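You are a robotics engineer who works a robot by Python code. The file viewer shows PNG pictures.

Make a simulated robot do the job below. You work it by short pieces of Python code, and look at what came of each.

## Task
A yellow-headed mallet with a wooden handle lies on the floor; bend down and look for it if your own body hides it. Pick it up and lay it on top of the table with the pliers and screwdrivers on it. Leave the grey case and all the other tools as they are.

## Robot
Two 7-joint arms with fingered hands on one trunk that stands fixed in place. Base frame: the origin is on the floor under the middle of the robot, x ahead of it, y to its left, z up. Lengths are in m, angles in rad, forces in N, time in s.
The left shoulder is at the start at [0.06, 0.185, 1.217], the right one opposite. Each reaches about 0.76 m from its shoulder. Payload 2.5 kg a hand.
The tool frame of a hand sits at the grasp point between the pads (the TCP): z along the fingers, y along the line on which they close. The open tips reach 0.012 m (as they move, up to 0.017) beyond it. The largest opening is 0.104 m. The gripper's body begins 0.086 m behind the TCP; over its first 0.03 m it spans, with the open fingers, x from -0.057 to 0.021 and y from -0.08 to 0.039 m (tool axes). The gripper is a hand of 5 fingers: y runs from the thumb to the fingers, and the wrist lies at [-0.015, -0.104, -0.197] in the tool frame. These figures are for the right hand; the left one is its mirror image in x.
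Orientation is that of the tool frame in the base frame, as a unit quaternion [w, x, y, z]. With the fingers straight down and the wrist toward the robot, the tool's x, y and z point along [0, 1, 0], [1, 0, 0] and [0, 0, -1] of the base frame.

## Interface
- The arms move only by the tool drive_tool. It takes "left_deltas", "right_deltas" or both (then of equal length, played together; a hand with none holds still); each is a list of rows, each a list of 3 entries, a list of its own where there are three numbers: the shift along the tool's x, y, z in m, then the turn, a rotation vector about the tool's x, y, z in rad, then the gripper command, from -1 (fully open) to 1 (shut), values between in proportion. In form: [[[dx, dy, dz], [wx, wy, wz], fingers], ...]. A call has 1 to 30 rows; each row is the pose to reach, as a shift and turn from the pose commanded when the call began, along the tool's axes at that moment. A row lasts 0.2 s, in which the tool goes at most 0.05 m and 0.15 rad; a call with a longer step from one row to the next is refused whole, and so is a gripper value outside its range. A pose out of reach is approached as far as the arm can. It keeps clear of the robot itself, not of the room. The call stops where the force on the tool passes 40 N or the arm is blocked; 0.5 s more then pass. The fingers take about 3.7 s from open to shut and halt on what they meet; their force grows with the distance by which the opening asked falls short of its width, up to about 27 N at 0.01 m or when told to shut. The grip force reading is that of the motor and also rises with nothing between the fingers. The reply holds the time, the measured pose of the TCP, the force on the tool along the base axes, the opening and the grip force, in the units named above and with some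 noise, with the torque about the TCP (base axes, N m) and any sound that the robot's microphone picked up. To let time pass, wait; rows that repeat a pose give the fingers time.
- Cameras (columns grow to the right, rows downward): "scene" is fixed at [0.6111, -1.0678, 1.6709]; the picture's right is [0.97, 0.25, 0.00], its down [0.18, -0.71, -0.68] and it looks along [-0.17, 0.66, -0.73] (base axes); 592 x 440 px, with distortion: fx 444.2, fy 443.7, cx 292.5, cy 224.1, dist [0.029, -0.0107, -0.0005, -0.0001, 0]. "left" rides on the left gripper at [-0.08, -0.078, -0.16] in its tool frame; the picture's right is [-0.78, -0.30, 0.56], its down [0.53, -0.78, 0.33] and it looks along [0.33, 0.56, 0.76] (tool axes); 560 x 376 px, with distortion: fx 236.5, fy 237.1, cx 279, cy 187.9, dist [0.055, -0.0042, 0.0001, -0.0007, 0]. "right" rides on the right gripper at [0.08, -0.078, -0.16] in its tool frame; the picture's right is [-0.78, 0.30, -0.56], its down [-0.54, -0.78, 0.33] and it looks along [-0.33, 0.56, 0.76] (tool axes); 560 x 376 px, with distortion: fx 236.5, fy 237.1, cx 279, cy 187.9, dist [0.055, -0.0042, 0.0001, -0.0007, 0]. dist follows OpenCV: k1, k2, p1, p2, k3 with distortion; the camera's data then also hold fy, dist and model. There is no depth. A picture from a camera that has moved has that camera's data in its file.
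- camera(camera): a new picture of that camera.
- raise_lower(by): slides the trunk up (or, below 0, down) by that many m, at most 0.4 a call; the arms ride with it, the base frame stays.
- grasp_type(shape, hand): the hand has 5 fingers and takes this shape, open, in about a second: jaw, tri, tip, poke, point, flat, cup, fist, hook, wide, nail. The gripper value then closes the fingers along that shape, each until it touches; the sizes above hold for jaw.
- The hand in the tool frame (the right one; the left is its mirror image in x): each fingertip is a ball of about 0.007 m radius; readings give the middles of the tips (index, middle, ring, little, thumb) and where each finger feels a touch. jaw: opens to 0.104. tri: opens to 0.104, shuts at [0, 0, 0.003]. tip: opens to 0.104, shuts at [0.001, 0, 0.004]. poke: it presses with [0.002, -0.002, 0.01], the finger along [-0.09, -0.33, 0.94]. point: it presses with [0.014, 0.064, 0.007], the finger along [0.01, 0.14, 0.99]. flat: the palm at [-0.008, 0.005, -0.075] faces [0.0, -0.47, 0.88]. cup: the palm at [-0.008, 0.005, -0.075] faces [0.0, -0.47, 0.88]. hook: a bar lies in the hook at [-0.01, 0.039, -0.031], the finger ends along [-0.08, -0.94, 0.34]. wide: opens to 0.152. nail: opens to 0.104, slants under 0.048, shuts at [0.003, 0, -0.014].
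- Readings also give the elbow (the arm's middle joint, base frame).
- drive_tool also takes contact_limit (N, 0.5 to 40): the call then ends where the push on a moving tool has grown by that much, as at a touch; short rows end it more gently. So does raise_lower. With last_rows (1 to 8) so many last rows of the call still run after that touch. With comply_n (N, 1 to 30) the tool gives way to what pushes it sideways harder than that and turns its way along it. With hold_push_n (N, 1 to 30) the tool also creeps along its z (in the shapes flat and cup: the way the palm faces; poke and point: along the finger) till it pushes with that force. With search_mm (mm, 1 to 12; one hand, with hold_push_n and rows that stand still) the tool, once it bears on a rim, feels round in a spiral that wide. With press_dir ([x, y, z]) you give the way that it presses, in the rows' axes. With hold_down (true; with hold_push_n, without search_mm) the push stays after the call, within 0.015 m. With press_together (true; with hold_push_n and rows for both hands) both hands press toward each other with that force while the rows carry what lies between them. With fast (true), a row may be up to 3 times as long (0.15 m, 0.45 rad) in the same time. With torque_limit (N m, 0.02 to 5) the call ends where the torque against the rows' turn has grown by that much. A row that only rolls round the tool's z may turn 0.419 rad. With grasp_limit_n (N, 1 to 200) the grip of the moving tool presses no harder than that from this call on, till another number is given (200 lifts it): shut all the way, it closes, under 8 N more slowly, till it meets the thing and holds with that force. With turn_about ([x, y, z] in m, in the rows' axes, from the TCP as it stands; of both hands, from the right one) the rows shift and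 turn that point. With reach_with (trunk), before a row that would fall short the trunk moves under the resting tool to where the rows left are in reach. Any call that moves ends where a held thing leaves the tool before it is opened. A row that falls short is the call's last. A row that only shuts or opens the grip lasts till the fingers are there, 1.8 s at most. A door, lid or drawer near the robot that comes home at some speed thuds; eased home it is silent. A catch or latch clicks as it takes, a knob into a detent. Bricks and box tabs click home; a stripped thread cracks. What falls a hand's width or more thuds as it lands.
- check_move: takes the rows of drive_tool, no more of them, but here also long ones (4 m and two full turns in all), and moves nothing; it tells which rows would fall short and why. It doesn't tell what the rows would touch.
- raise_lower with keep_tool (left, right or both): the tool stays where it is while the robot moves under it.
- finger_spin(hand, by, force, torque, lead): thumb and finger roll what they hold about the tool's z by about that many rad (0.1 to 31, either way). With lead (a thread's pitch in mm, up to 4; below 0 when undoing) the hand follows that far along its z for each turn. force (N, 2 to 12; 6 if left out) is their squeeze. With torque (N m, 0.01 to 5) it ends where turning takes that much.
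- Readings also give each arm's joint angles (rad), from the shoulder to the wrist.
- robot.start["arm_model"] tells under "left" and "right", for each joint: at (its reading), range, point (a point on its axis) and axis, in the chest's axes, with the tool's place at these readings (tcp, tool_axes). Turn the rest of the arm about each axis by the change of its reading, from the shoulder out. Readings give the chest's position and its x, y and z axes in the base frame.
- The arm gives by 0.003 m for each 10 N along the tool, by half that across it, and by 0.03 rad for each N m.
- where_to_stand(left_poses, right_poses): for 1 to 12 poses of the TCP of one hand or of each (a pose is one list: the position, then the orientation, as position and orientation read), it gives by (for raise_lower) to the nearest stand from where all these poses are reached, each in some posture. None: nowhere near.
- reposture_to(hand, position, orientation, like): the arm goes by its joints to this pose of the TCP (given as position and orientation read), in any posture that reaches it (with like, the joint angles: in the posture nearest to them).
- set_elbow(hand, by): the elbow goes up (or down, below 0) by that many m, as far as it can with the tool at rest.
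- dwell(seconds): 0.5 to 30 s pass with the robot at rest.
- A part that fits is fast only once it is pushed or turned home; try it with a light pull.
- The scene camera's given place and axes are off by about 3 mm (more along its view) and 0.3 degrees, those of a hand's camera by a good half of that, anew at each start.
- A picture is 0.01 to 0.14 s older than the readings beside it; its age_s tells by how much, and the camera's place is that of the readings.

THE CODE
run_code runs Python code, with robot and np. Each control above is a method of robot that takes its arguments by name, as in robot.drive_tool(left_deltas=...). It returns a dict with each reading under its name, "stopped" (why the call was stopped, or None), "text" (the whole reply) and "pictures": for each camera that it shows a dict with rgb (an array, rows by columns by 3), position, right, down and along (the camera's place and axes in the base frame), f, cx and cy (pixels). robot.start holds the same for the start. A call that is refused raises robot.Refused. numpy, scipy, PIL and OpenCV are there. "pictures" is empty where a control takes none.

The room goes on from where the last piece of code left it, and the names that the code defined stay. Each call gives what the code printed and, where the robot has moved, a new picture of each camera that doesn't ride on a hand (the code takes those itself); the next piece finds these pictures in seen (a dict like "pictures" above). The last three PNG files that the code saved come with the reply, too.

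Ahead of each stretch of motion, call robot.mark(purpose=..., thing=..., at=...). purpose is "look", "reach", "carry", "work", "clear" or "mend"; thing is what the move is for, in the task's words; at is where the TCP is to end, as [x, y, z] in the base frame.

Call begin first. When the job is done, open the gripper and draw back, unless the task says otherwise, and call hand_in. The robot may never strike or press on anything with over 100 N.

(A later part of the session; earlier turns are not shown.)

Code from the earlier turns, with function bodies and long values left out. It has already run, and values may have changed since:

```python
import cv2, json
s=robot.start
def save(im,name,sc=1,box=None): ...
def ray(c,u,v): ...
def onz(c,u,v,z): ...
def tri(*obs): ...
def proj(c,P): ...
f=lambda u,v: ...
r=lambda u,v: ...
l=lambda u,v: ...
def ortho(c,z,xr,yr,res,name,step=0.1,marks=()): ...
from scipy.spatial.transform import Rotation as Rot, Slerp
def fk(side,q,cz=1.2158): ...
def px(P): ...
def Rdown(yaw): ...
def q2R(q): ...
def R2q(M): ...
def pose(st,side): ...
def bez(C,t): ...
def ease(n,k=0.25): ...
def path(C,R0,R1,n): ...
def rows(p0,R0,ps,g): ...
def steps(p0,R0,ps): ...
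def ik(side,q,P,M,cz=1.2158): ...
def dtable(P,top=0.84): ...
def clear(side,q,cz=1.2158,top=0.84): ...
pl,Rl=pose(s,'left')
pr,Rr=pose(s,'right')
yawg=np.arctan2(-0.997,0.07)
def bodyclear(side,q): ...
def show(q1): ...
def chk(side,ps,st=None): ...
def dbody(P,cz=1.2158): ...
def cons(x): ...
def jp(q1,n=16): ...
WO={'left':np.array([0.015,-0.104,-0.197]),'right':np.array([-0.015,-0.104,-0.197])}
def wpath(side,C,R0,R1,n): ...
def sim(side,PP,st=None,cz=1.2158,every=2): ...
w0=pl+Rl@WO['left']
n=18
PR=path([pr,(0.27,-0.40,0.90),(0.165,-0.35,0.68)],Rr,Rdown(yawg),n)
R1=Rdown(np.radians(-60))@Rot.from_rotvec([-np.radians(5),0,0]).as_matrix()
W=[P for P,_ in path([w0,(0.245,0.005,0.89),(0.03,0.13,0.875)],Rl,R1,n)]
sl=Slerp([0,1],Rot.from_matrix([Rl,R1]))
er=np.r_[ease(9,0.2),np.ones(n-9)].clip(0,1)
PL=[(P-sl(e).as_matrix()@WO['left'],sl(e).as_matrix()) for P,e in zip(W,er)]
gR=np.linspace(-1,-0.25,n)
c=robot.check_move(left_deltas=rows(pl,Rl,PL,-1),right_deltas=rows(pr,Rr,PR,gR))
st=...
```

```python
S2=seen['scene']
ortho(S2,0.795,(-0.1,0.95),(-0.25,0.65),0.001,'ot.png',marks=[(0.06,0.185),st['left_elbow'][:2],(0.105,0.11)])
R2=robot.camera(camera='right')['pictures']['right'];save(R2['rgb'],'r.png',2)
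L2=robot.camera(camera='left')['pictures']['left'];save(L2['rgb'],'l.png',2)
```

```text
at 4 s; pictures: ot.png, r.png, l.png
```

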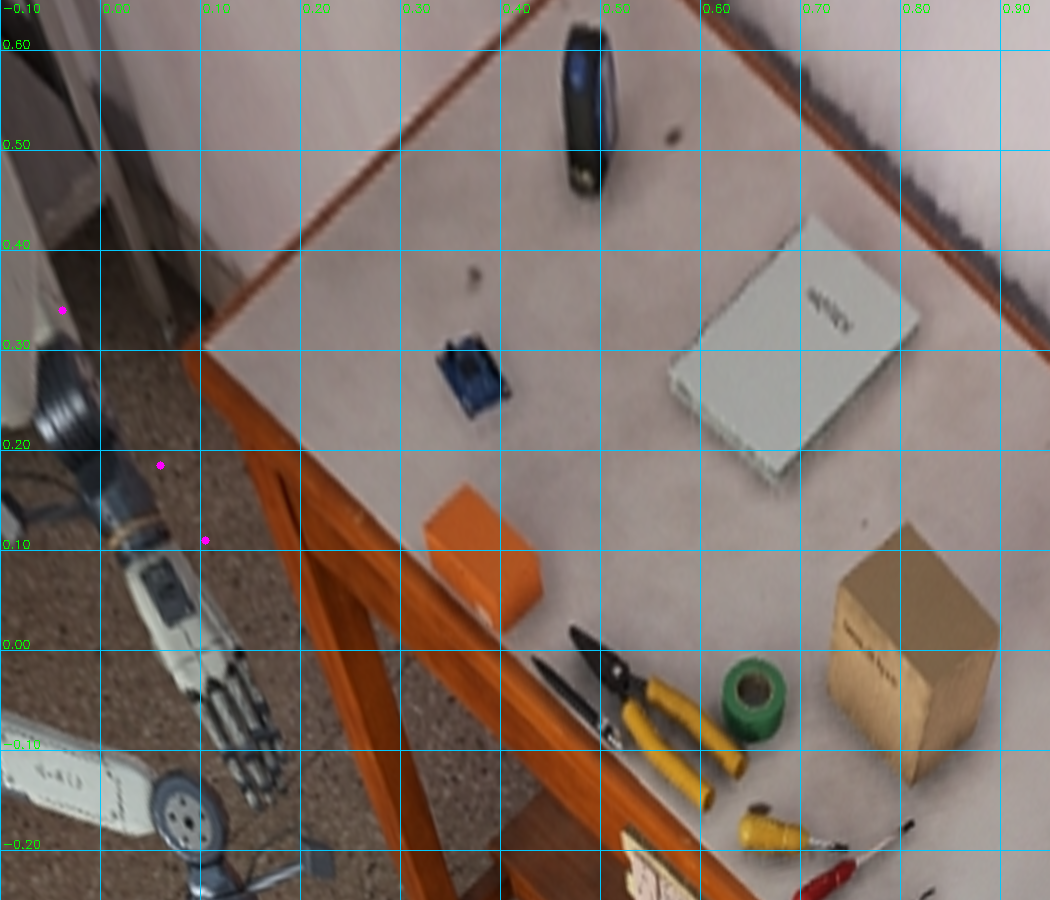

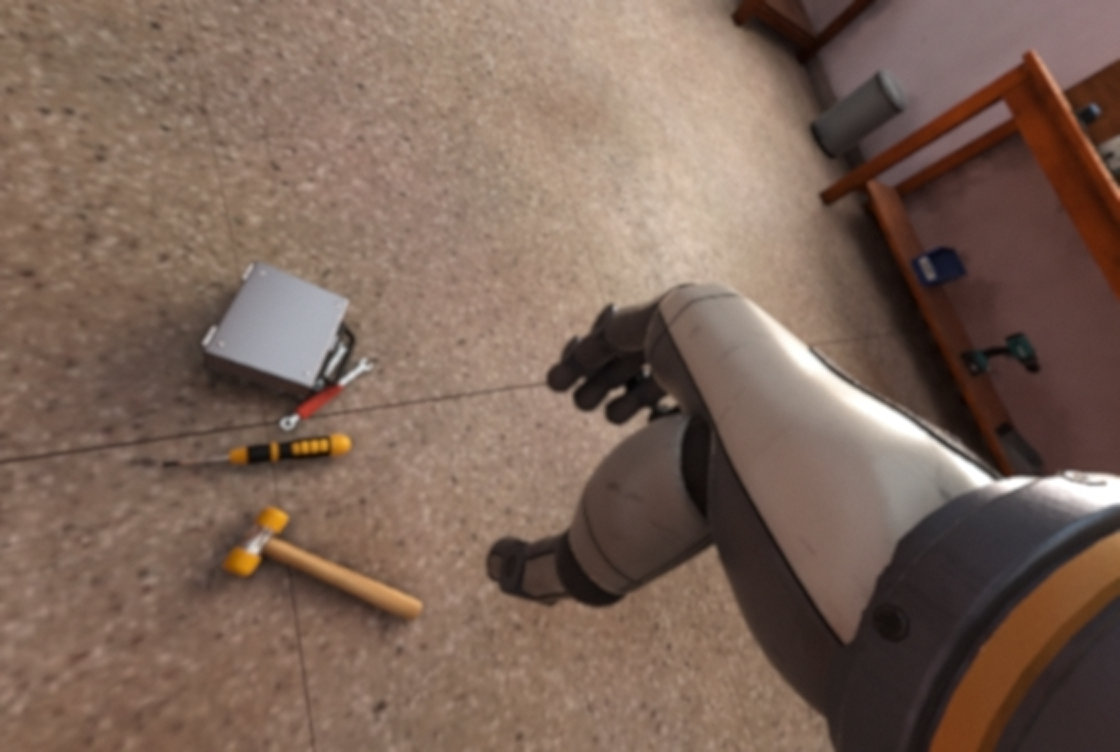

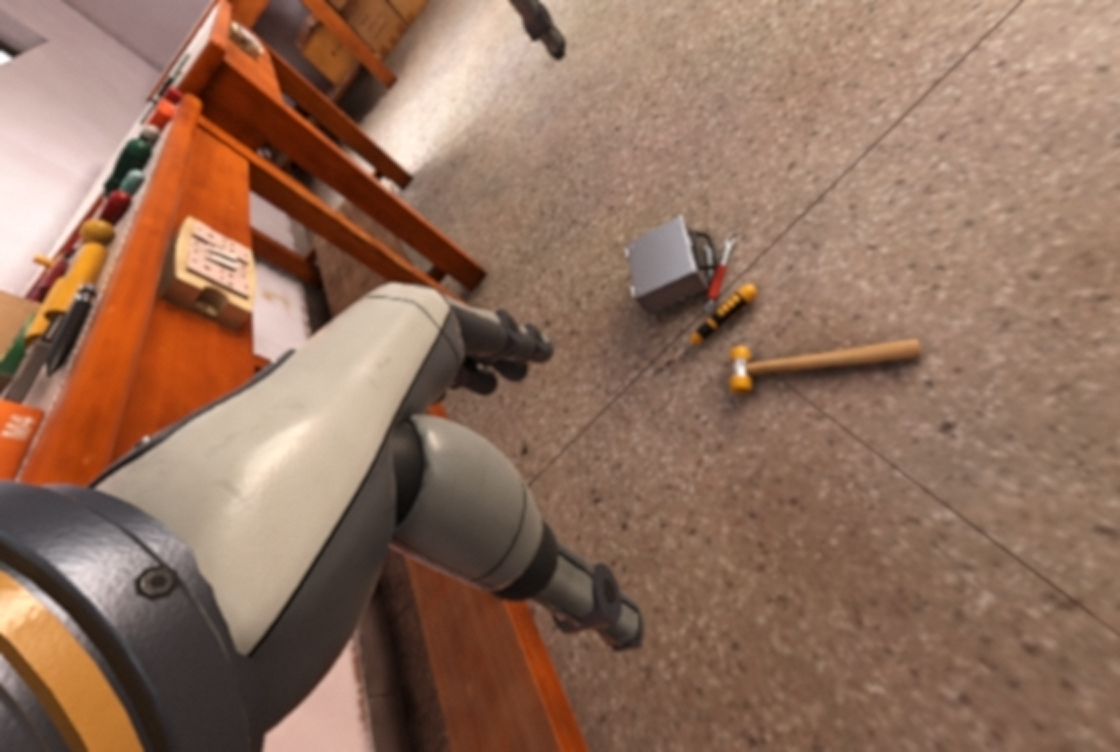

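```python
def brief(st,sides=('right',)):
    print('stopped',st['stopped'],'clock',st['clock'],'chest',st.get('chest position'))
    for ln in st['text'].split('\n'):
        if ln.startswith(sides) or not ln.startswith(('left','right','chest','clock','trunk')): print(' ',ln)
robot.mark(purpose='reach',thing='yellow-headed mallet',at=[0.165,-0.35,0.02])
st=robot.raise_lower(by=-0.4);brief(st,('left_pos','left_force','left_elbow','right_pos'))
if st['stopped'] is None and np.linalg.norm(np.array(st['left_elbow'][:2])-[-0.0378,0.3394])<0.005:
    st=robot.raise_lower(by=-0.135);brief(st,('left_pos','left_force','left_elbow','right'))
R3=robot.camera(camera='right')['pictures']['right'];save(R3['rgb'],'r.png',2)
L3=robot.camera(camera='left')['pictures']['left'];save(L3['rgb'],'l.png',2)
ortho(R3,0.016,(-0.08,0.32),(-0.5,-0.22),0.0004,'o.png',step=0.05)
```

```text
stopped None clock 9.4 chest [0.0, 0.0002, 0.8159]
  left_position: [0.0765, 0.0171, 0.2894]
  left_force: [-0.2, 0.2, -0.7]
  left_elbow: [-0.0359, 0.337, 0.6145]
  right_position: [0.1648, -0.351, 0.282]
stopped None clock 11.6 chest [0.0004, 0.0006, 0.6827]
  left_position: [0.0767, 0.0169, 0.1542]
  left_force: [0.4, -0.7, 0.6]
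  left_elbow: [-0.0383, 0.3406, 0.4799]
  right_position: [0.1657, -0.3506, 0.1463]
  right_orientation: [0.0, 0.999, 0.037, 0.001]
  right_force: [-0.2, 0.4, -0.3]
  right_wrist_torque: [-0.03, -0.02, 0.01]
  right_gripper_width: 0.0651
  right_grip_force: 0.1
  right_shape: jaw
  right_fingertips: [[0.0054, 0.0399, 0.0035], [-0.0106, 0.0399, 0.0036], [-0.0261, 0.0415, 0.0004], [-0.0427, 0.0424, -0.0116], [-0.0002, -0.04, 0.0033]]
  right_joint angles: [-0.677, 0.218, 0.054, 1.838, -0.475, -1.211, 1.775]
  right_elbow: [-0.089, -0.2436, 0.4646]
at 12 s; pictures: scene, r.png, l.png, o.png
```

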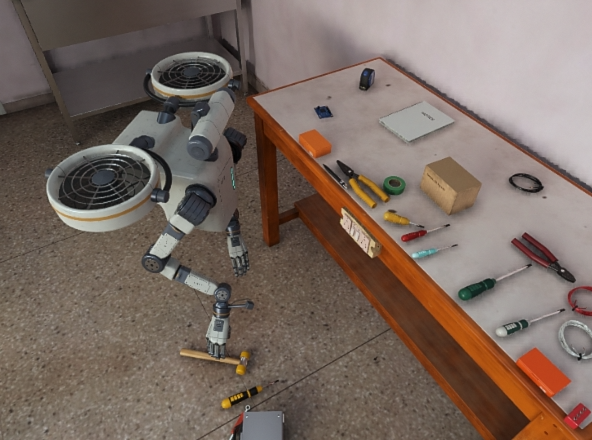

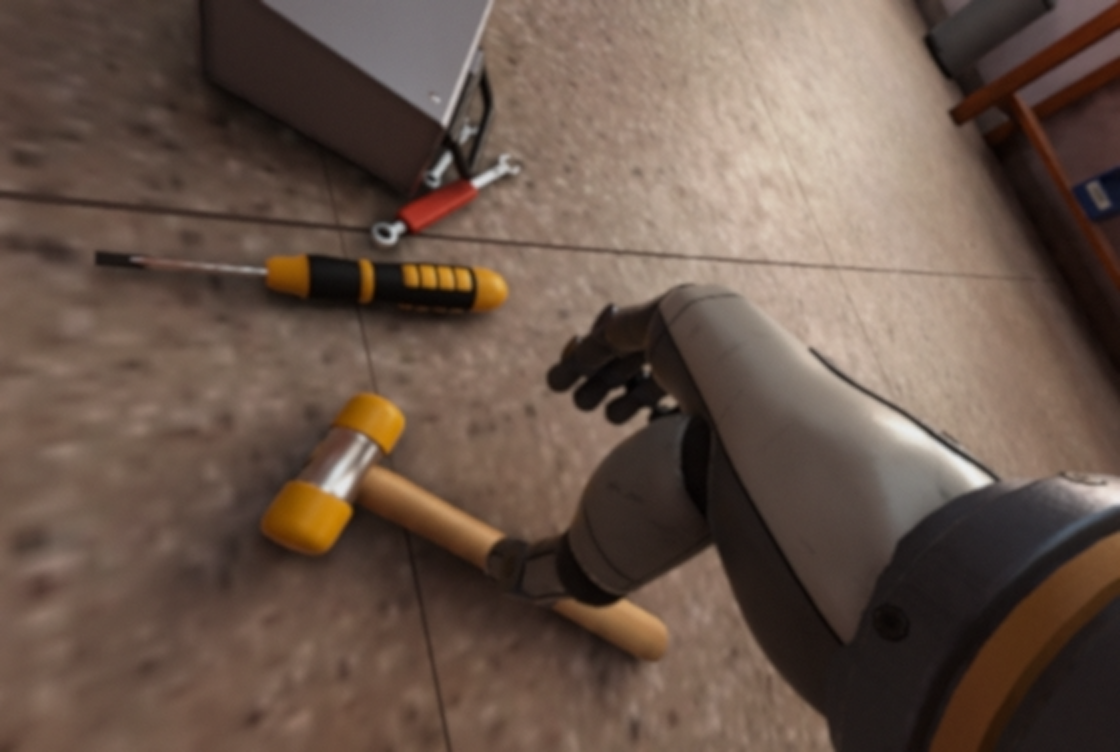

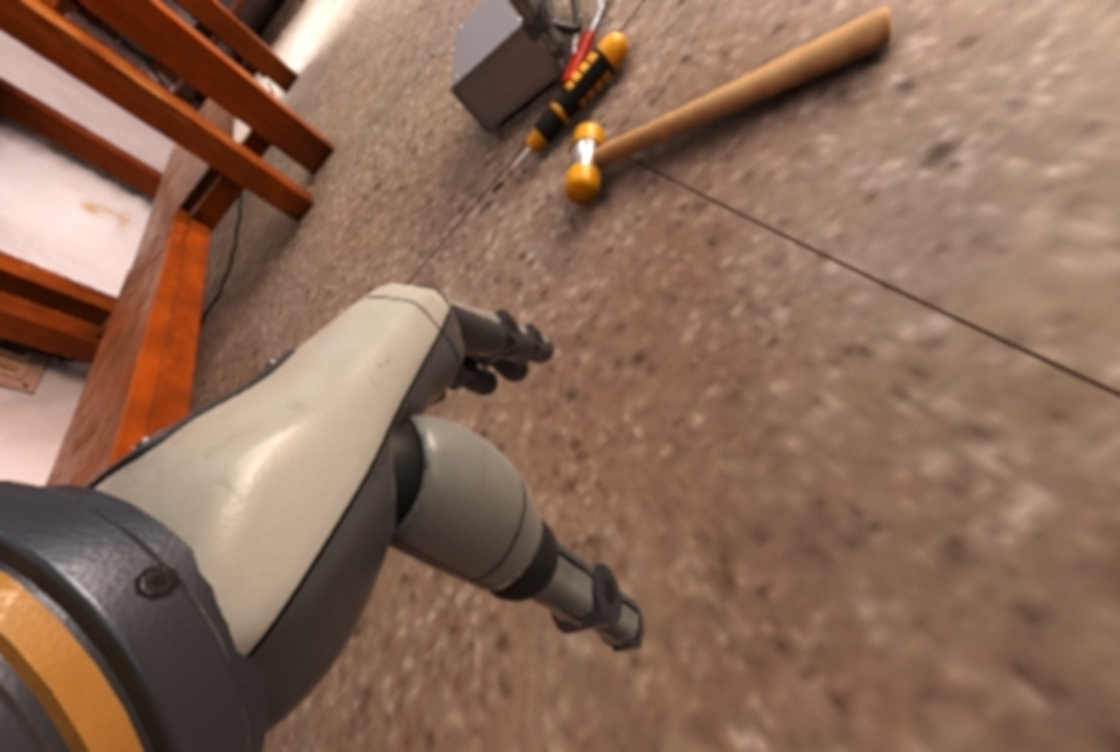

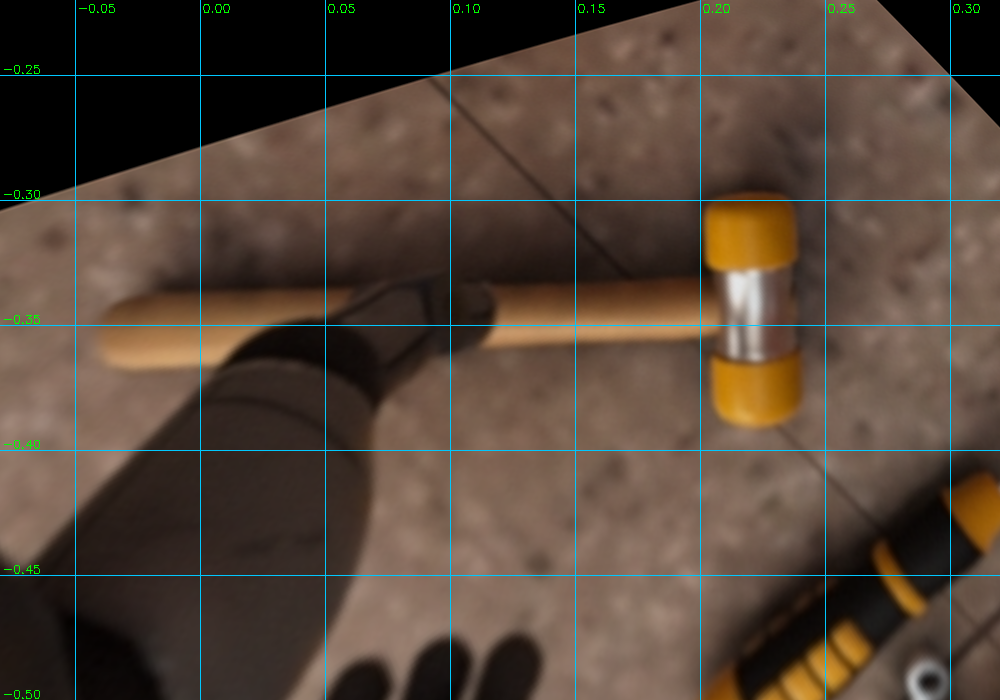

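```python
def cam2(c): return lambda u,v:(c,(u+.5)/2-.5,(v+.5)/2-.5)
r3,l3,r2,l2=cam2(R3),cam2(L3),cam2(R2),cam2(L2)
print('head',tri(r3(338,466),l3(586,153),r2(258,541),l2(741,368),f(608,905)))
def plane(a,b):
    o,d1=ray(*a);_,d2=ray(*b);nn=np.cross(d1,d2);nn/=np.linalg.norm(nn);return nn,nn@o
pls=[plane(r3(385,492),r3(640,633)),plane(l3(615,149),l3(875,28)),plane(f(458,881),f(595,905))]
for x in(0.165,0.0):
    A=np.array([q[0][1:] for q in pls]);b=np.array([q[1]-q[0][0]*x for q in pls])
    print(x,np.linalg.lstsq(A,b,rcond=None)[0],np.linalg.solve(A[:2],b[:2]))
save(L3['rgb'],'l.png',6,(260,0,460,115))
ortho(L3,0.016,(-0.08,0.32),(-0.5,-0.22),0.0004,'o.png',step=0.05)
```

```text
head (array([ 0.2218, -0.3441,  0.0231]), [0.0038, 0.0049, 0.0032, 0.0021, 0.0009])
0.165 [-0.3471  0.0143] [-0.3436  0.0186]
0.0 [-0.3559  0.0089] [-0.3514  0.0144]
at 12 s; pictures: l.png, o.png
```

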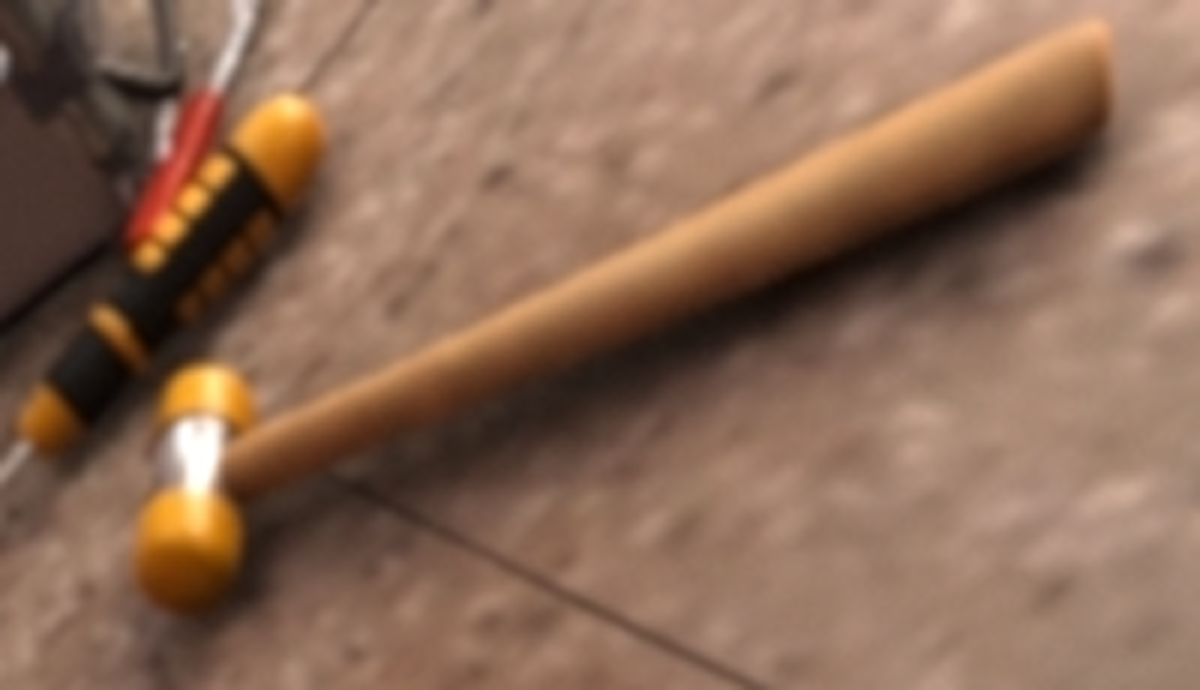

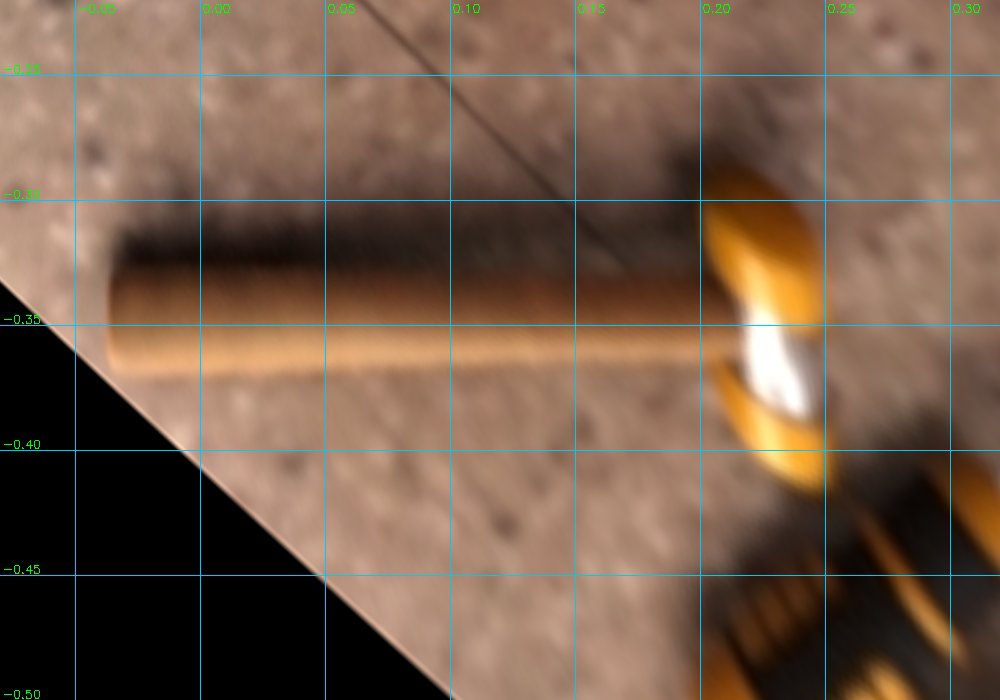

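```python
p0,R0=pose(st,'right')
Rg=Rdown(np.arctan2(-1,0.045));G=np.array([0.168,-0.3448,0.0155])
PP=path([p0,(G[0],G[1],0.08),G],R0,Rg,8)
print(steps(p0,R0,PP))
robot.mark(purpose='reach',thing='yellow-headed mallet',at=G.tolist())
st=robot.drive_tool(right_deltas=rows(p0,R0,PP,-0.25));brief(st)
R4=robot.camera(camera='right')['pictures']['right'];save(R4['rgb'],'r0.png',2)
if st['stopped'] is None and np.linalg.norm(st['right_force'])<4 and np.linalg.norm(np.array(st['right_position'])-G)<0.004:
    st=robot.drive_tool(right_deltas=[[[0,0,0],[0,0,0],1]]*2);brief(st)
R5=robot.camera(camera='right')['pictures']['right'];save(R5['rgb'],'r.png',2)
L5=robot.camera(camera='left')['pictures']['left'];save(L5['rgb'],'l.png',6,(260,0,460,115))
```

```text
(np.float64(0.019984094303518347), 0.004445358530174935)
stopped None clock 13.5 chest [0.0004, 0.0006, 0.6823]
  right_position: [0.1659, -0.3447, 0.0163]
  right_orientation: [0.0, 1.0, 0.022, -0.003]
  right_force: [-0.4, 0.2, -0.2]
  right_wrist_torque: [0.01, -0.02, -0.01]
  right_gripper_width: 0.0651
  right_grip_force: 0.1
  right_shape: jaw
  right_fingertips: [[0.0054, 0.0399, 0.0035], [-0.0106, 0.0399, 0.0036], [-0.0261, 0.0415, 0.0004], [-0.0427, 0.0424, -0.0116], [-0.0002, -0.04, 0.0033]]
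  right_joint angles: [-0.323, 0.215, -0.147, 1.042, -0.63, -0.906, 2.173]
  right_elbow: [-0.0048, -0.2397, 0.4245]
  right joints allow a turn about the tool's z of: [1.396, -1.396]
stopped None clock 16.4 chest [0.0004, 0.0006, 0.6823]
  right_position: [0.1662, -0.3445, 0.0162]
  right_orientation: [0.0, 1.0, 0.023, -0.004]
  right_force: [0.2, -0.1, -0.2]
  right_mean force: [0.02, -0.09, 0.06]
  right_wrist_torque: [-0.01, 0.03, 0.02]
  right_gripper_width: 0.0061
  right_grip_force: 12.7
  right_shape: jaw
  right_fingertips: [[0.0041, 0.0079, 0.0035], [-0.011, 0.0032, 0.0007], [-0.0276, 0.0069, -0.0007], [-0.0426, 0.0071, -0.0128], [0.0015, 0.0013, -0.0031]]
  right_touch: [[0.0079, 0.0155, -0.0242], -, -, -, [0.0031, -0.0062, -0.0266]]
  right_joint angles: [-0.321, 0.215, -0.145, 1.04, -0.628, -0.908, 2.173]
  right_elbow: [-0.0057, -0.2412, 0.4216]
  right joints allow a turn about the tool's z of: [1.396, -1.396]
at 16 s; pictures: scene, r0.png, r.png, l.png
```

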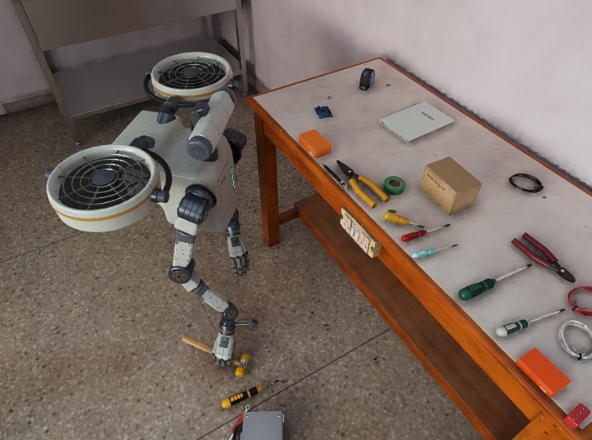

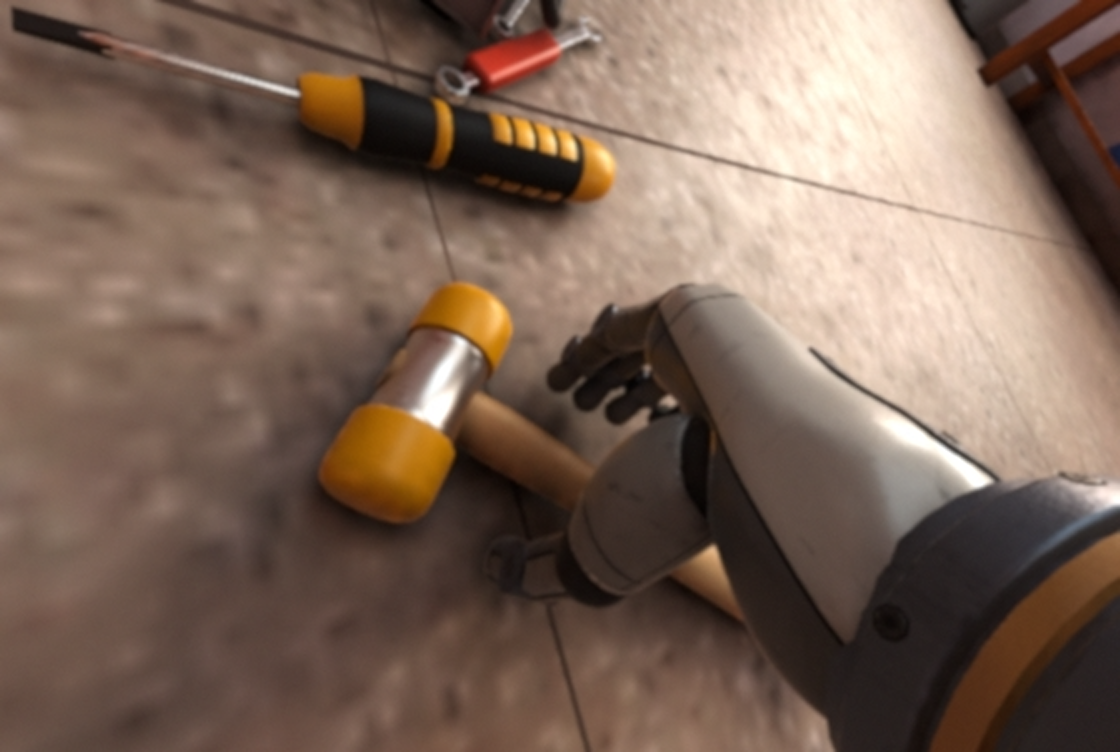

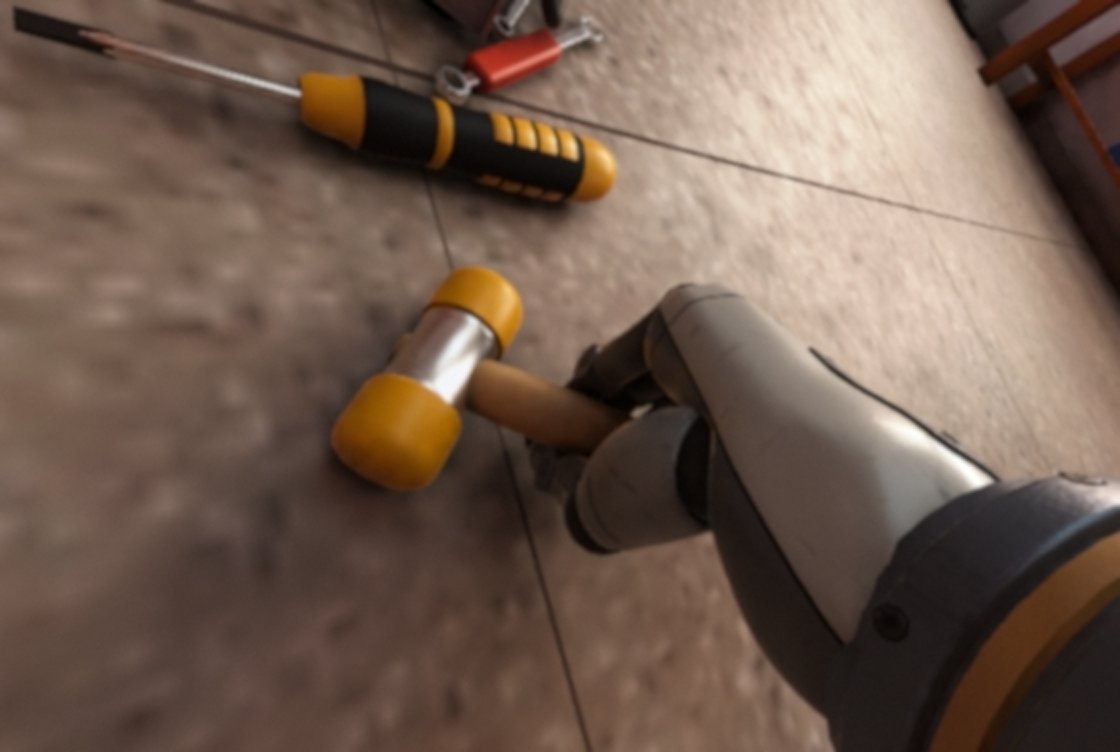

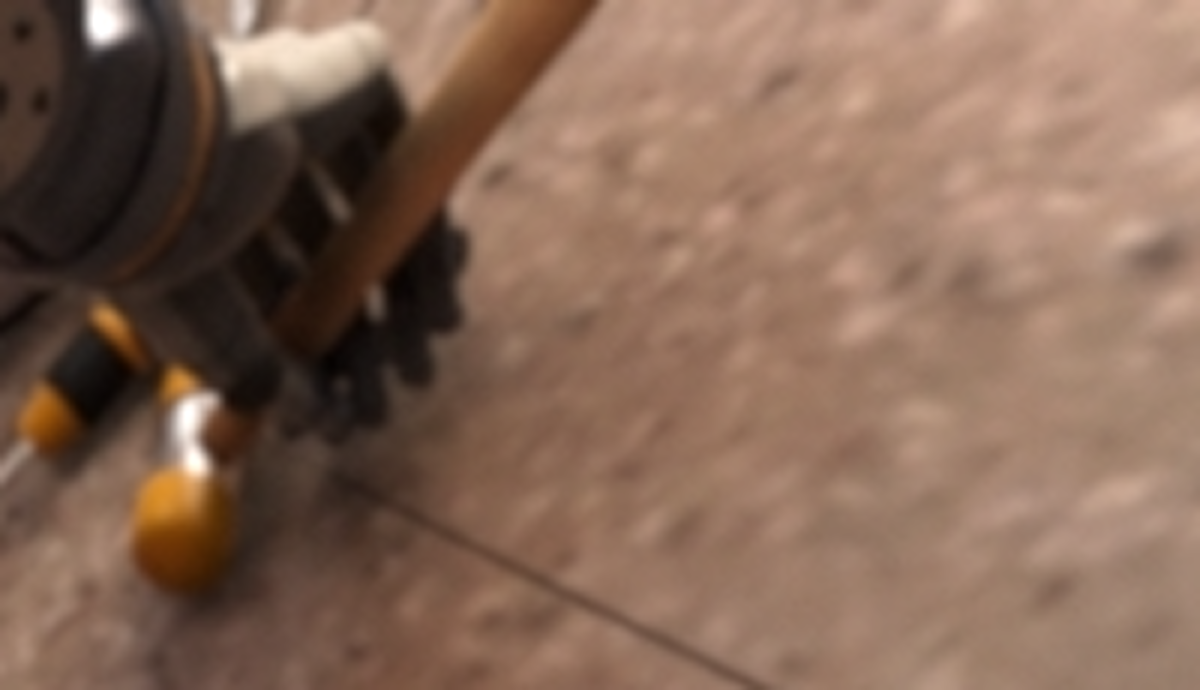

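```python
p0,R0=pose(st,'right')
robot.mark(purpose='carry',thing='yellow-headed mallet',at=[0.53,0.17,0.812])
PP=path([p0,p0+[0,0,0.06]],R0,R0,7)
st=robot.drive_tool(right_deltas=rows(p0,R0,PP,1));brief(st)
R6=robot.camera(camera='right')['pictures']['right'];save(R6['rgb'],'r.png',2)
L6=robot.camera(camera='left')['pictures']['left'];save(L6['rgb'],'l.png',5,(200,0,460,130))
S6=robot.camera(camera='scene')['pictures']['scene'];save(S6['rgb'],'m.png',7,(150,280,300,420))
```

```text
stopped None clock 18.3 chest [0.0004, 0.0005, 0.6823]
  right_position: [0.1665, -0.3442, 0.0764]
  right_orientation: [-0.001, 1.0, 0.023, -0.006]
  right_force: [0.0, 0.3, -3.8]
  right_wrist_torque: [-0.02, 0.09, -0.01]
  right_gripper_width: 0.0
  right_grip_force: 27.1
  right_shape: jaw
  right_fingertips: [[0.006, 0.0072, 0.005], [-0.0107, -0.0022, -0.0004], [-0.0267, 0.0047, -0.0011], [-0.042, 0.0056, -0.0109], [0.0002, 0.0006, -0.0015]]
  right_touch: [[0.0095, 0.0135, -0.0242], -, -, [-0.0483, 0.0121, -0.0688], [0.0036, -0.0058, -0.0245]]
  right_joint angles: [-0.51, 0.253, -0.089, 1.466, -0.522, -1.101, 1.997]
  right_elbow: [-0.0491, -0.2503, 0.4441]
  right joints allow a turn about the tool's z of: [3.316, -6.109]
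at 18 s; pictures: scene, r.png, l.png, m.png
```

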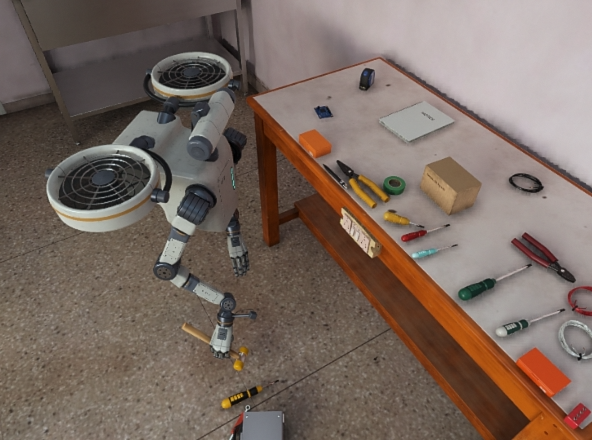

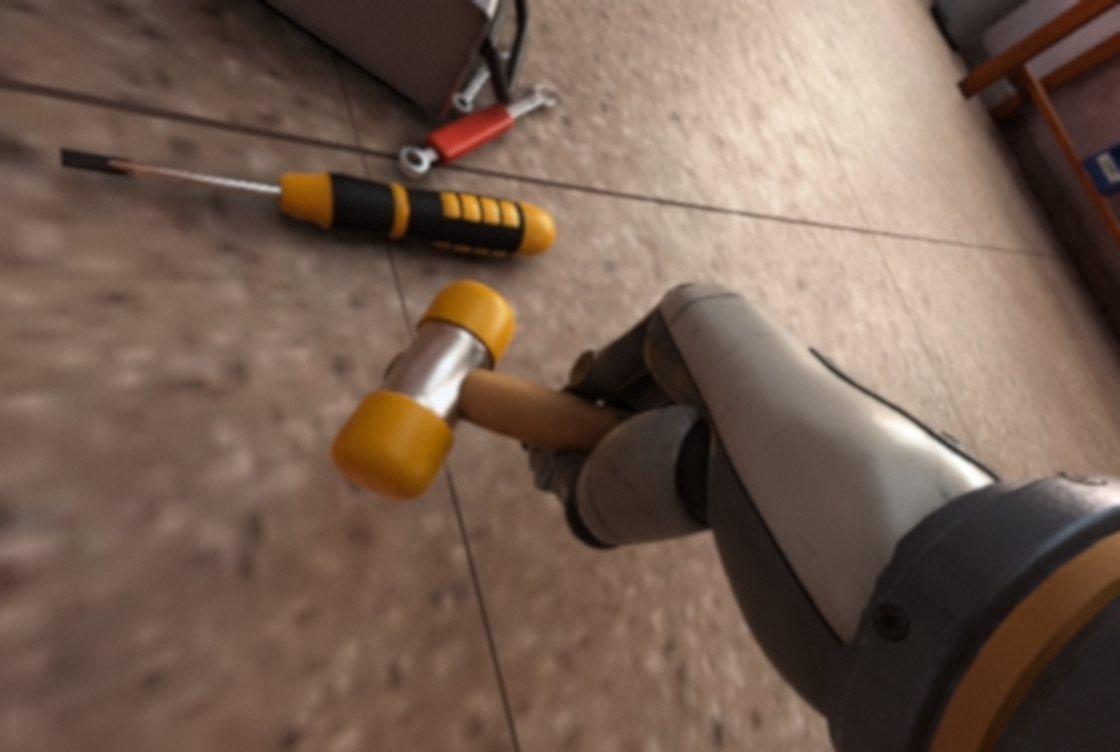

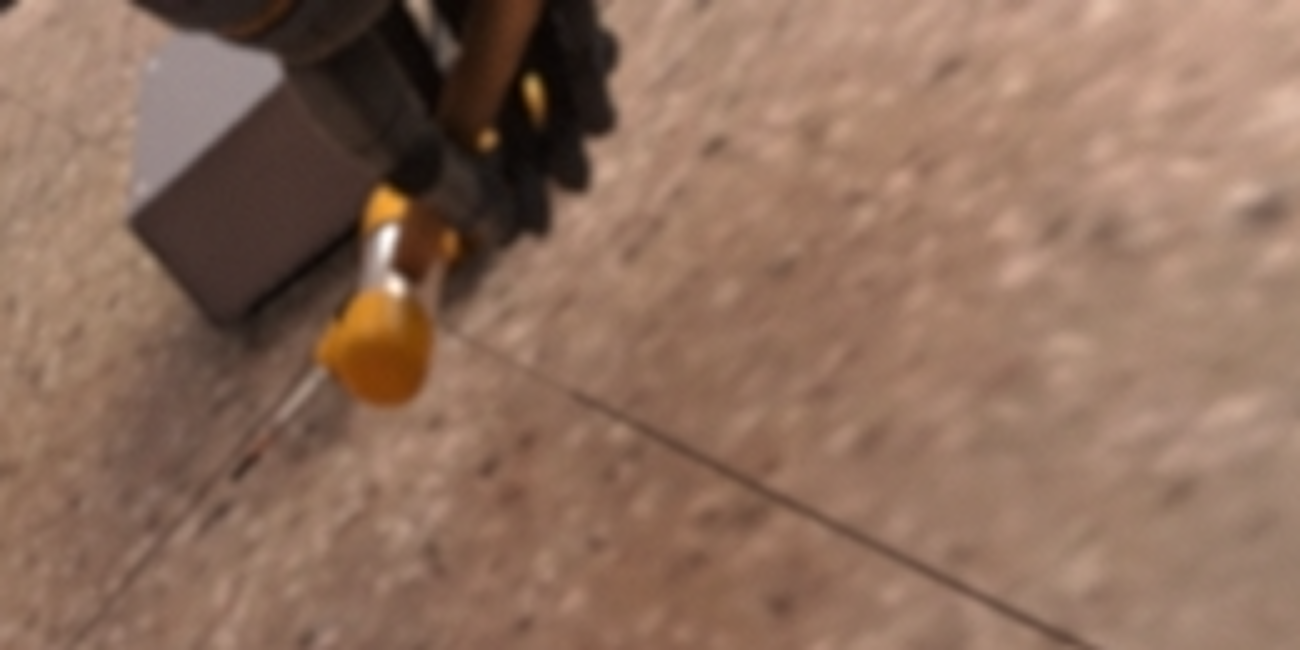

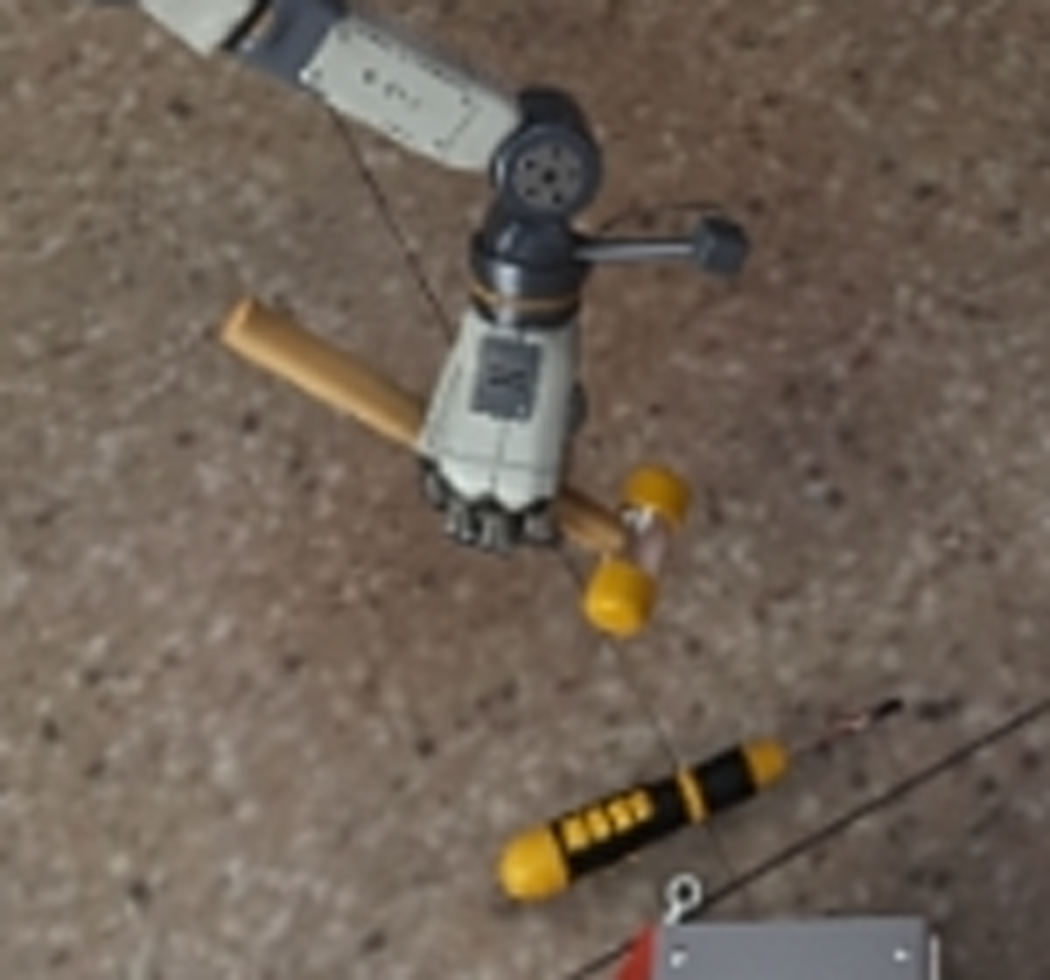

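```python
def poly(pts,k=12,closed=True):
    pts=np.array(pts,float);nx=np.roll(pts,-1,0)
    return np.vstack([np.linspace(a,b,k) for a,b in list(zip(pts,nx))[:None if closed else -1]])
OB=np.vstack([poly([(0.34,0.297),(0.383,0.32),(0.416,0.26),(0.375,0.235)]),poly([(0.33,0.09),(0.375,0.135),(0.445,0.06),(0.40,0.02)]),
 poly([(0.478,0.02),(0.56,-0.035),(0.645,-0.12)],closed=False),np.array([(0.654+.032*np.cos(a),-0.058+.032*np.sin(a)) for a in np.arange(0,6.3,.3)]),
 poly([(0.727,-0.045),(0.812,-0.133),(0.885,-0.063),(0.80,0.025)]),poly([(0.568,0.26),(0.675,0.165),(0.82,0.32),(0.71,0.42)])])
FP=np.vstack([poly([(0.034,-.047),(0.072,-.047),(0.072,.047),(0.034,.047)]),poly([(0.04,-.014),(0.04,.014),(-.207,.016),(-.207,-.016)],25),poly([(0.02,-.06),(0.024,.065),(-.058,.065),(-.02,-.06)])])
out=[]
for yaw in range(20,61,5):
    M=Rdown(np.radians(yaw))
    for x in np.arange(0.46,0.58,0.005):
        for y in np.arange(0.1,0.24,0.005):
            Q=FP@M[:2,:2].T+[x,y];d=np.linalg.norm(Q[:,None]-OB[None],axis=2).min()
            w=np.linalg.norm(np.array([x,y,0.812])+M@WO['right']-[0.06,-0.185,1.082])
            if w<0.505: out.append((round(d,3),yaw,round(x,3),round(y,3),round(w,3)))
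print(np.array(sorted(out)[::-1][:8]))
p0,R0=pose(st,'right');up=np.array([0,0,0.4])
T=np.array([0.525,0.165]);Rp=Rdown(np.radians(48))
CP=[p0+up,(0.30,-0.45,0.85),(0.45,-0.33,1.04),(T[0],T[1]-0.03,0.96),(T[0],T[1],0.87)]
PP=path(CP,R0,Rp,30);print(steps(p0+up,R0,PP))
q=st['right_joint angles']
for P,M in PP[1::2]:
    q,e=ik('right',q,P,M,1.082);pts=fk('right',q,1.082)[0]
    print(P.round(3),q.round(2),round(e,3),'el',pts[3].round(2),'head',round(dtable(P+M@[0.052,0,0.005],0.83)-0.05,3),clear('right',q,1.082)[1:].round(3),'cam-body',round(dbody(P+M@[.08,-.078,-.16],1.082),3))
print(chk('right',[(P-up,M) for P,M in PP[:29]]+[(np.r_[T,0.81]-up,Rp)],st))
R7=robot.camera(camera='right')['pictures']['right']
def headpix(c):
    h=cv2.cvtColor(c['rgb'],cv2.COLOR_RGB2HSV);m=((h[...,1]>200)&(h[...,0]>13)&(h[...,0]<28)&(h[...,2]>90)).astype('u1');m[:132]=0;m[:,275:]=0;m[:,:150]=0;m[275:]=0
    k,lab,stt,cen=cv2.connectedComponentsWithStats(m);return [(cen[i].round(1).tolist(),int(stt[i,4])) for i in range(1,k) if stt[i,4]>200]
print(headpix(R6),headpix(R7))
```

```text
[[ 0.047 55.     0.515  0.15   0.479]
 [ 0.046 55.     0.51   0.155  0.478]
 [ 0.046 55.     0.51   0.15   0.475]
 [ 0.046 55.     0.505  0.16   0.476]
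 [ 0.046 55.     0.505  0.155  0.473]
 [ 0.046 55.     0.5    0.16   0.472]
 [ 0.046 50.     0.505  0.165  0.474]
 [ 0.046 50.     0.5    0.17   0.473]]
(np.float64(0.04071185290198075), 0.09611299897685566)
[ 0.174 -0.35   0.498] [-0.55  0.3  -0.08  1.58 -0.48 -1.13  1.92] 0.0 el [-0.06 -0.26  0.85] head 0.303 [0.435 0.292 0.323 0.251] cam-body 0.297
[ 0.19  -0.36   0.539] [-0.62  0.39 -0.06  1.77 -0.39 -1.19  1.79] 0.0 el [-0.07 -0.29  0.87] head 0.295 [0.461 0.298 0.324 0.248] cam-body 0.274
[ 0.214 -0.371  0.6  ] [-0.7   0.54  0.02  2.01 -0.24 -1.25  1.63] 0.0 el [-0.07 -0.32  0.89] head 0.282 [0.492 0.304 0.324 0.243] cam-body 0.249
[ 0.247 -0.376  0.674] [-0.76  0.72  0.16  2.24 -0.02 -1.33  1.46] 0.0 el [-0.06 -0.37  0.92] head 0.259 [0.519 0.306 0.317 0.233] cam-body 0.234
[ 0.284 -0.369  0.747] [-0.75  0.89  0.35  2.39  0.26 -1.42  1.3 ] 0.0 el [-0.04 -0.4   0.95] head 0.227 [0.529 0.309 0.302 0.224] cam-body 0.237
[ 0.323 -0.346  0.814] [-0.59  1.09  0.44  2.45  0.56 -1.52  1.19] 0.0 el [ 0.01 -0.43  0.97] head 0.184 [0.521 0.313 0.25  0.225] cam-body 0.239
[ 0.363 -0.305  0.871] [-0.22  1.51  0.18  2.43  0.88 -1.42  1.32] 0.0 el [ 0.08 -0.45  1.06] head 0.132 [0.521 0.313 0.18  0.231] cam-body 0.24
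[ 0.401 -0.246  0.912] [-0.35  2.21  0.25  2.34  1.18 -0.9   1.55] 0.0 el [ 0.13 -0.4   1.23] head 0.088 [0.54  0.306 0.117 0.236] cam-body 0.244
[ 0.435 -0.177  0.938] [-0.5   2.42  0.5   2.2   1.36 -0.8   1.43] 0.0 el [ 0.18 -0.36  1.26] head 0.063 [0.516 0.294 0.087 0.239] cam-body 0.257
[ 0.463 -0.101  0.949] [-0.69  2.57  0.75  2.03  1.47 -0.78  1.28] 0.0 el [ 0.22 -0.32  1.25] head 0.063 [0.475 0.278 0.096 0.24 ] cam-body 0.27
[ 0.487 -0.023  0.947] [-1.15  2.57  1.29  1.82  1.34 -1.06  1.06] 0.02 el [ 0.28 -0.32  1.17] head 0.062 [0.385 0.267 0.1   0.243] cam-body 0.282
[0.506 0.054 0.933] [-1.15  2.57  1.28  1.64  1.4  -0.93  0.92] 0.138 el [ 0.28 -0.32  1.17] head 0.048 [0.385 0.279 0.114 0.264] cam-body 0.293
[0.518 0.115 0.912] [-1.15  2.57  1.25  1.54  1.44 -0.81  0.81] 0.227 el [ 0.28 -0.32  1.17] head 0.027 [0.385 0.28  0.118 0.269] cam-body 0.303
[0.524 0.152 0.888] [-1.15  2.57  1.22  1.5   1.45 -0.72  0.75] 0.283 el [ 0.28 -0.32  1.17] head 0.003 [0.384 0.274 0.116 0.264] cam-body 0.31
[0.525 0.165 0.87 ] [-1.15  2.57  1.18  1.49  1.44 -0.66  0.72] 0.305 el [ 0.28 -0.32  1.17] head -0.015 [0.384 0.267 0.111 0.257] cam-body 0.312
['every row is in reach']
[([229.2, 151.2], 419), ([196.7, 221.4], 1823)] [([229.4, 151.1], 417), ([196.7, 221.5], 1853)]
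at 18 s; pictures: scene
```

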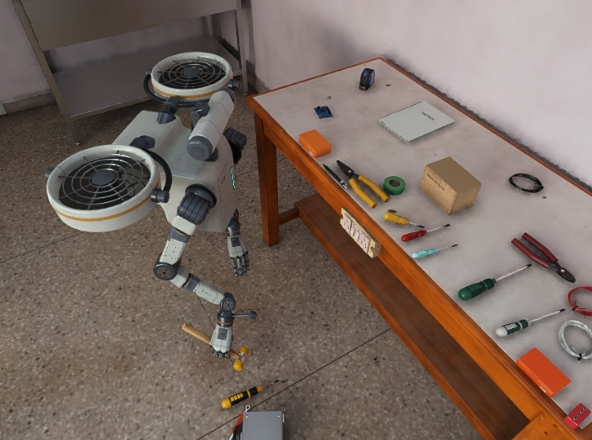

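```python
T=np.array([0.513,0.156]);Rp=Rdown(np.radians(52))
robot.mark(purpose='carry',thing='yellow-headed mallet',at=[T[0],T[1],0.815])
st=robot.raise_lower(by=0.4);brief(st,('right','left_pos','left_elbow','left_force'))
R7=robot.camera(camera='right')['pictures']['right'];print(headpix(R7));save(R7['rgb'],'r.png',2)
p0,R0=pose(st,'right');cz=st['chest position'][2]
CP=[p0,(0.47,-0.42,0.68),(0.47,-0.38,1.12),(T[0],T[1]-0.06,0.98),(T[0],T[1],0.88)]
PP=path(CP,R0,Rp,30);print(steps(p0,R0,PP))
q=st['right_joint angles']
for P,M in PP[1::2]:
    q,e=ik('right',q,P,M,cz);pts=fk('right',q,cz)[0]
    print(P.round(3),q.round(2),round(e,3),'el',pts[3].round(2),'head',round(dtable(P+M@[0.052,0,0.005],0.83)-0.05,3),clear('right',q,cz)[1:].round(3))
print(chk('right',PP,st))
```

```text
stopped None clock 23.5 chest [0.0007, -0.0003, 1.0825]
  left_position: [0.0776, 0.0172, 0.5514]
  left_force: [0.4, 0.1, 0.3]
  left_elbow: [-0.0355, 0.3378, 0.8807]
  right_position: [0.1668, -0.3441, 0.4735]
  right_orientation: [0.0, 1.0, 0.022, -0.003]
  right_force: [-0.2, 0.0, -1.6]
  right_wrist_torque: [0.05, 0.3, -0.02]
  right_gripper_width: 0.0
  right_grip_force: 26.8
  right_shape: jaw
  right_fingertips: [[0.0053, 0.0088, 0.0048], [-0.0105, -0.0032, 0.0002], [-0.0264, -0.0044, -0.0023], [-0.0417, 0.0004, -0.0121], [0.0018, 0.0035, -0.0018]]
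  right_touch: [[0.0099, 0.0171, -0.0289], -, -, -, [0.0028, -0.0088, -0.0321]]
  right_joint angles: [-0.503, 0.264, -0.103, 1.452, -0.515, -1.098, 2.016]
  right_elbow: [-0.0491, -0.2506, 0.8443]
[]
(np.float64(0.04127166724491873), 0.09903393663550722)
[ 0.186 -0.349  0.487] [-0.49  0.3  -0.11  1.5  -0.48 -1.12  1.95] 0.0 el [-0.04 -0.26  0.84] head 0.294 [0.425 0.284 0.314 0.242]
[ 0.221 -0.357  0.516] [-0.47  0.37 -0.11  1.61 -0.41 -1.16  1.81] 0.0 el [-0.04 -0.28  0.85] head 0.271 [0.433 0.275 0.301 0.225]
[ 0.268 -0.366  0.563] [-0.43  0.49 -0.1   1.76 -0.27 -1.22  1.61] 0.0 el [-0.02 -0.31  0.86] head 0.24 [0.444 0.264 0.283 0.203]
[ 0.319 -0.37   0.628] [-0.37  0.64 -0.07  1.92 -0.07 -1.29  1.39] 0.0 el [ 0.   -0.35  0.87] head 0.204 [0.454 0.252 0.264 0.18 ]
[ 0.363 -0.366  0.697] [-0.26  0.79 -0.03  2.04  0.15 -1.38  1.19] 0.0 el [ 0.03 -0.38  0.89] head 0.169 [0.456 0.243 0.245 0.16 ]
[ 0.4   -0.348  0.769] [-0.06  0.9  -0.03  2.11  0.39 -1.48  1.  ] 0.0 el [ 0.07 -0.4   0.91] head 0.131 [0.446 0.249 0.195 0.159]
[ 0.431 -0.315  0.838] [ 0.25  0.93 -0.12  2.13  0.58 -1.62  0.84] 0.0 el [ 0.12 -0.4   0.93] head 0.089 [0.416 0.264 0.137 0.182]
[ 0.455 -0.264  0.898] [ 0.61  0.85 -0.27  2.1   0.7  -1.77  0.71] 0.0 el [ 0.18 -0.38  0.94] head 0.06 [0.365 0.281 0.086 0.213]
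[ 0.474 -0.197  0.941] [ 0.88  0.67 -0.42  2.02  0.74 -1.88  0.63] 0.0 el [ 0.24 -0.35  0.96] head 0.061 [0.306 0.291 0.088 0.24 ]
[ 0.488 -0.119  0.963] [ 1.05  0.48 -0.55  1.91  0.75 -1.89  0.57] 0.0 el [ 0.28 -0.3   0.97] head 0.078 [0.254 0.291 0.111 0.254]
[ 0.498 -0.037  0.965] [ 1.13  0.29 -0.66  1.76  0.75 -1.81  0.5 ] 0.0 el [ 0.3  -0.25  0.99] head 0.08 [0.213 0.28  0.113 0.255]
[0.506 0.043 0.949] [ 1.17  0.12 -0.76  1.56  0.74 -1.67  0.38] 0.0 el [ 0.31 -0.2   0.99] head 0.064 [0.182 0.261 0.097 0.239]
[0.51  0.105 0.923] [ 1.18 -0.03 -0.83  1.36  0.75 -1.51  0.24] 0.0 el [ 0.31 -0.16  0.99] head 0.038 [0.162 0.236 0.071 0.213]
[0.513 0.141 0.898] [ 1.17 -0.12 -0.87  1.19  0.77 -1.39  0.12] 0.0 el [ 0.31 -0.14  0.99] head 0.013 [0.151 0.21  0.046 0.188]
[0.513 0.156 0.88 ] [ 1.16 -0.16 -0.88  1.11  0.78 -1.32  0.05] 0.0 el [ 0.31 -0.13  0.99] head -0.005 [0.145 0.192 0.028 0.17 ]
['every row is in reach']
at 24 s; pictures: scene, r.png
```

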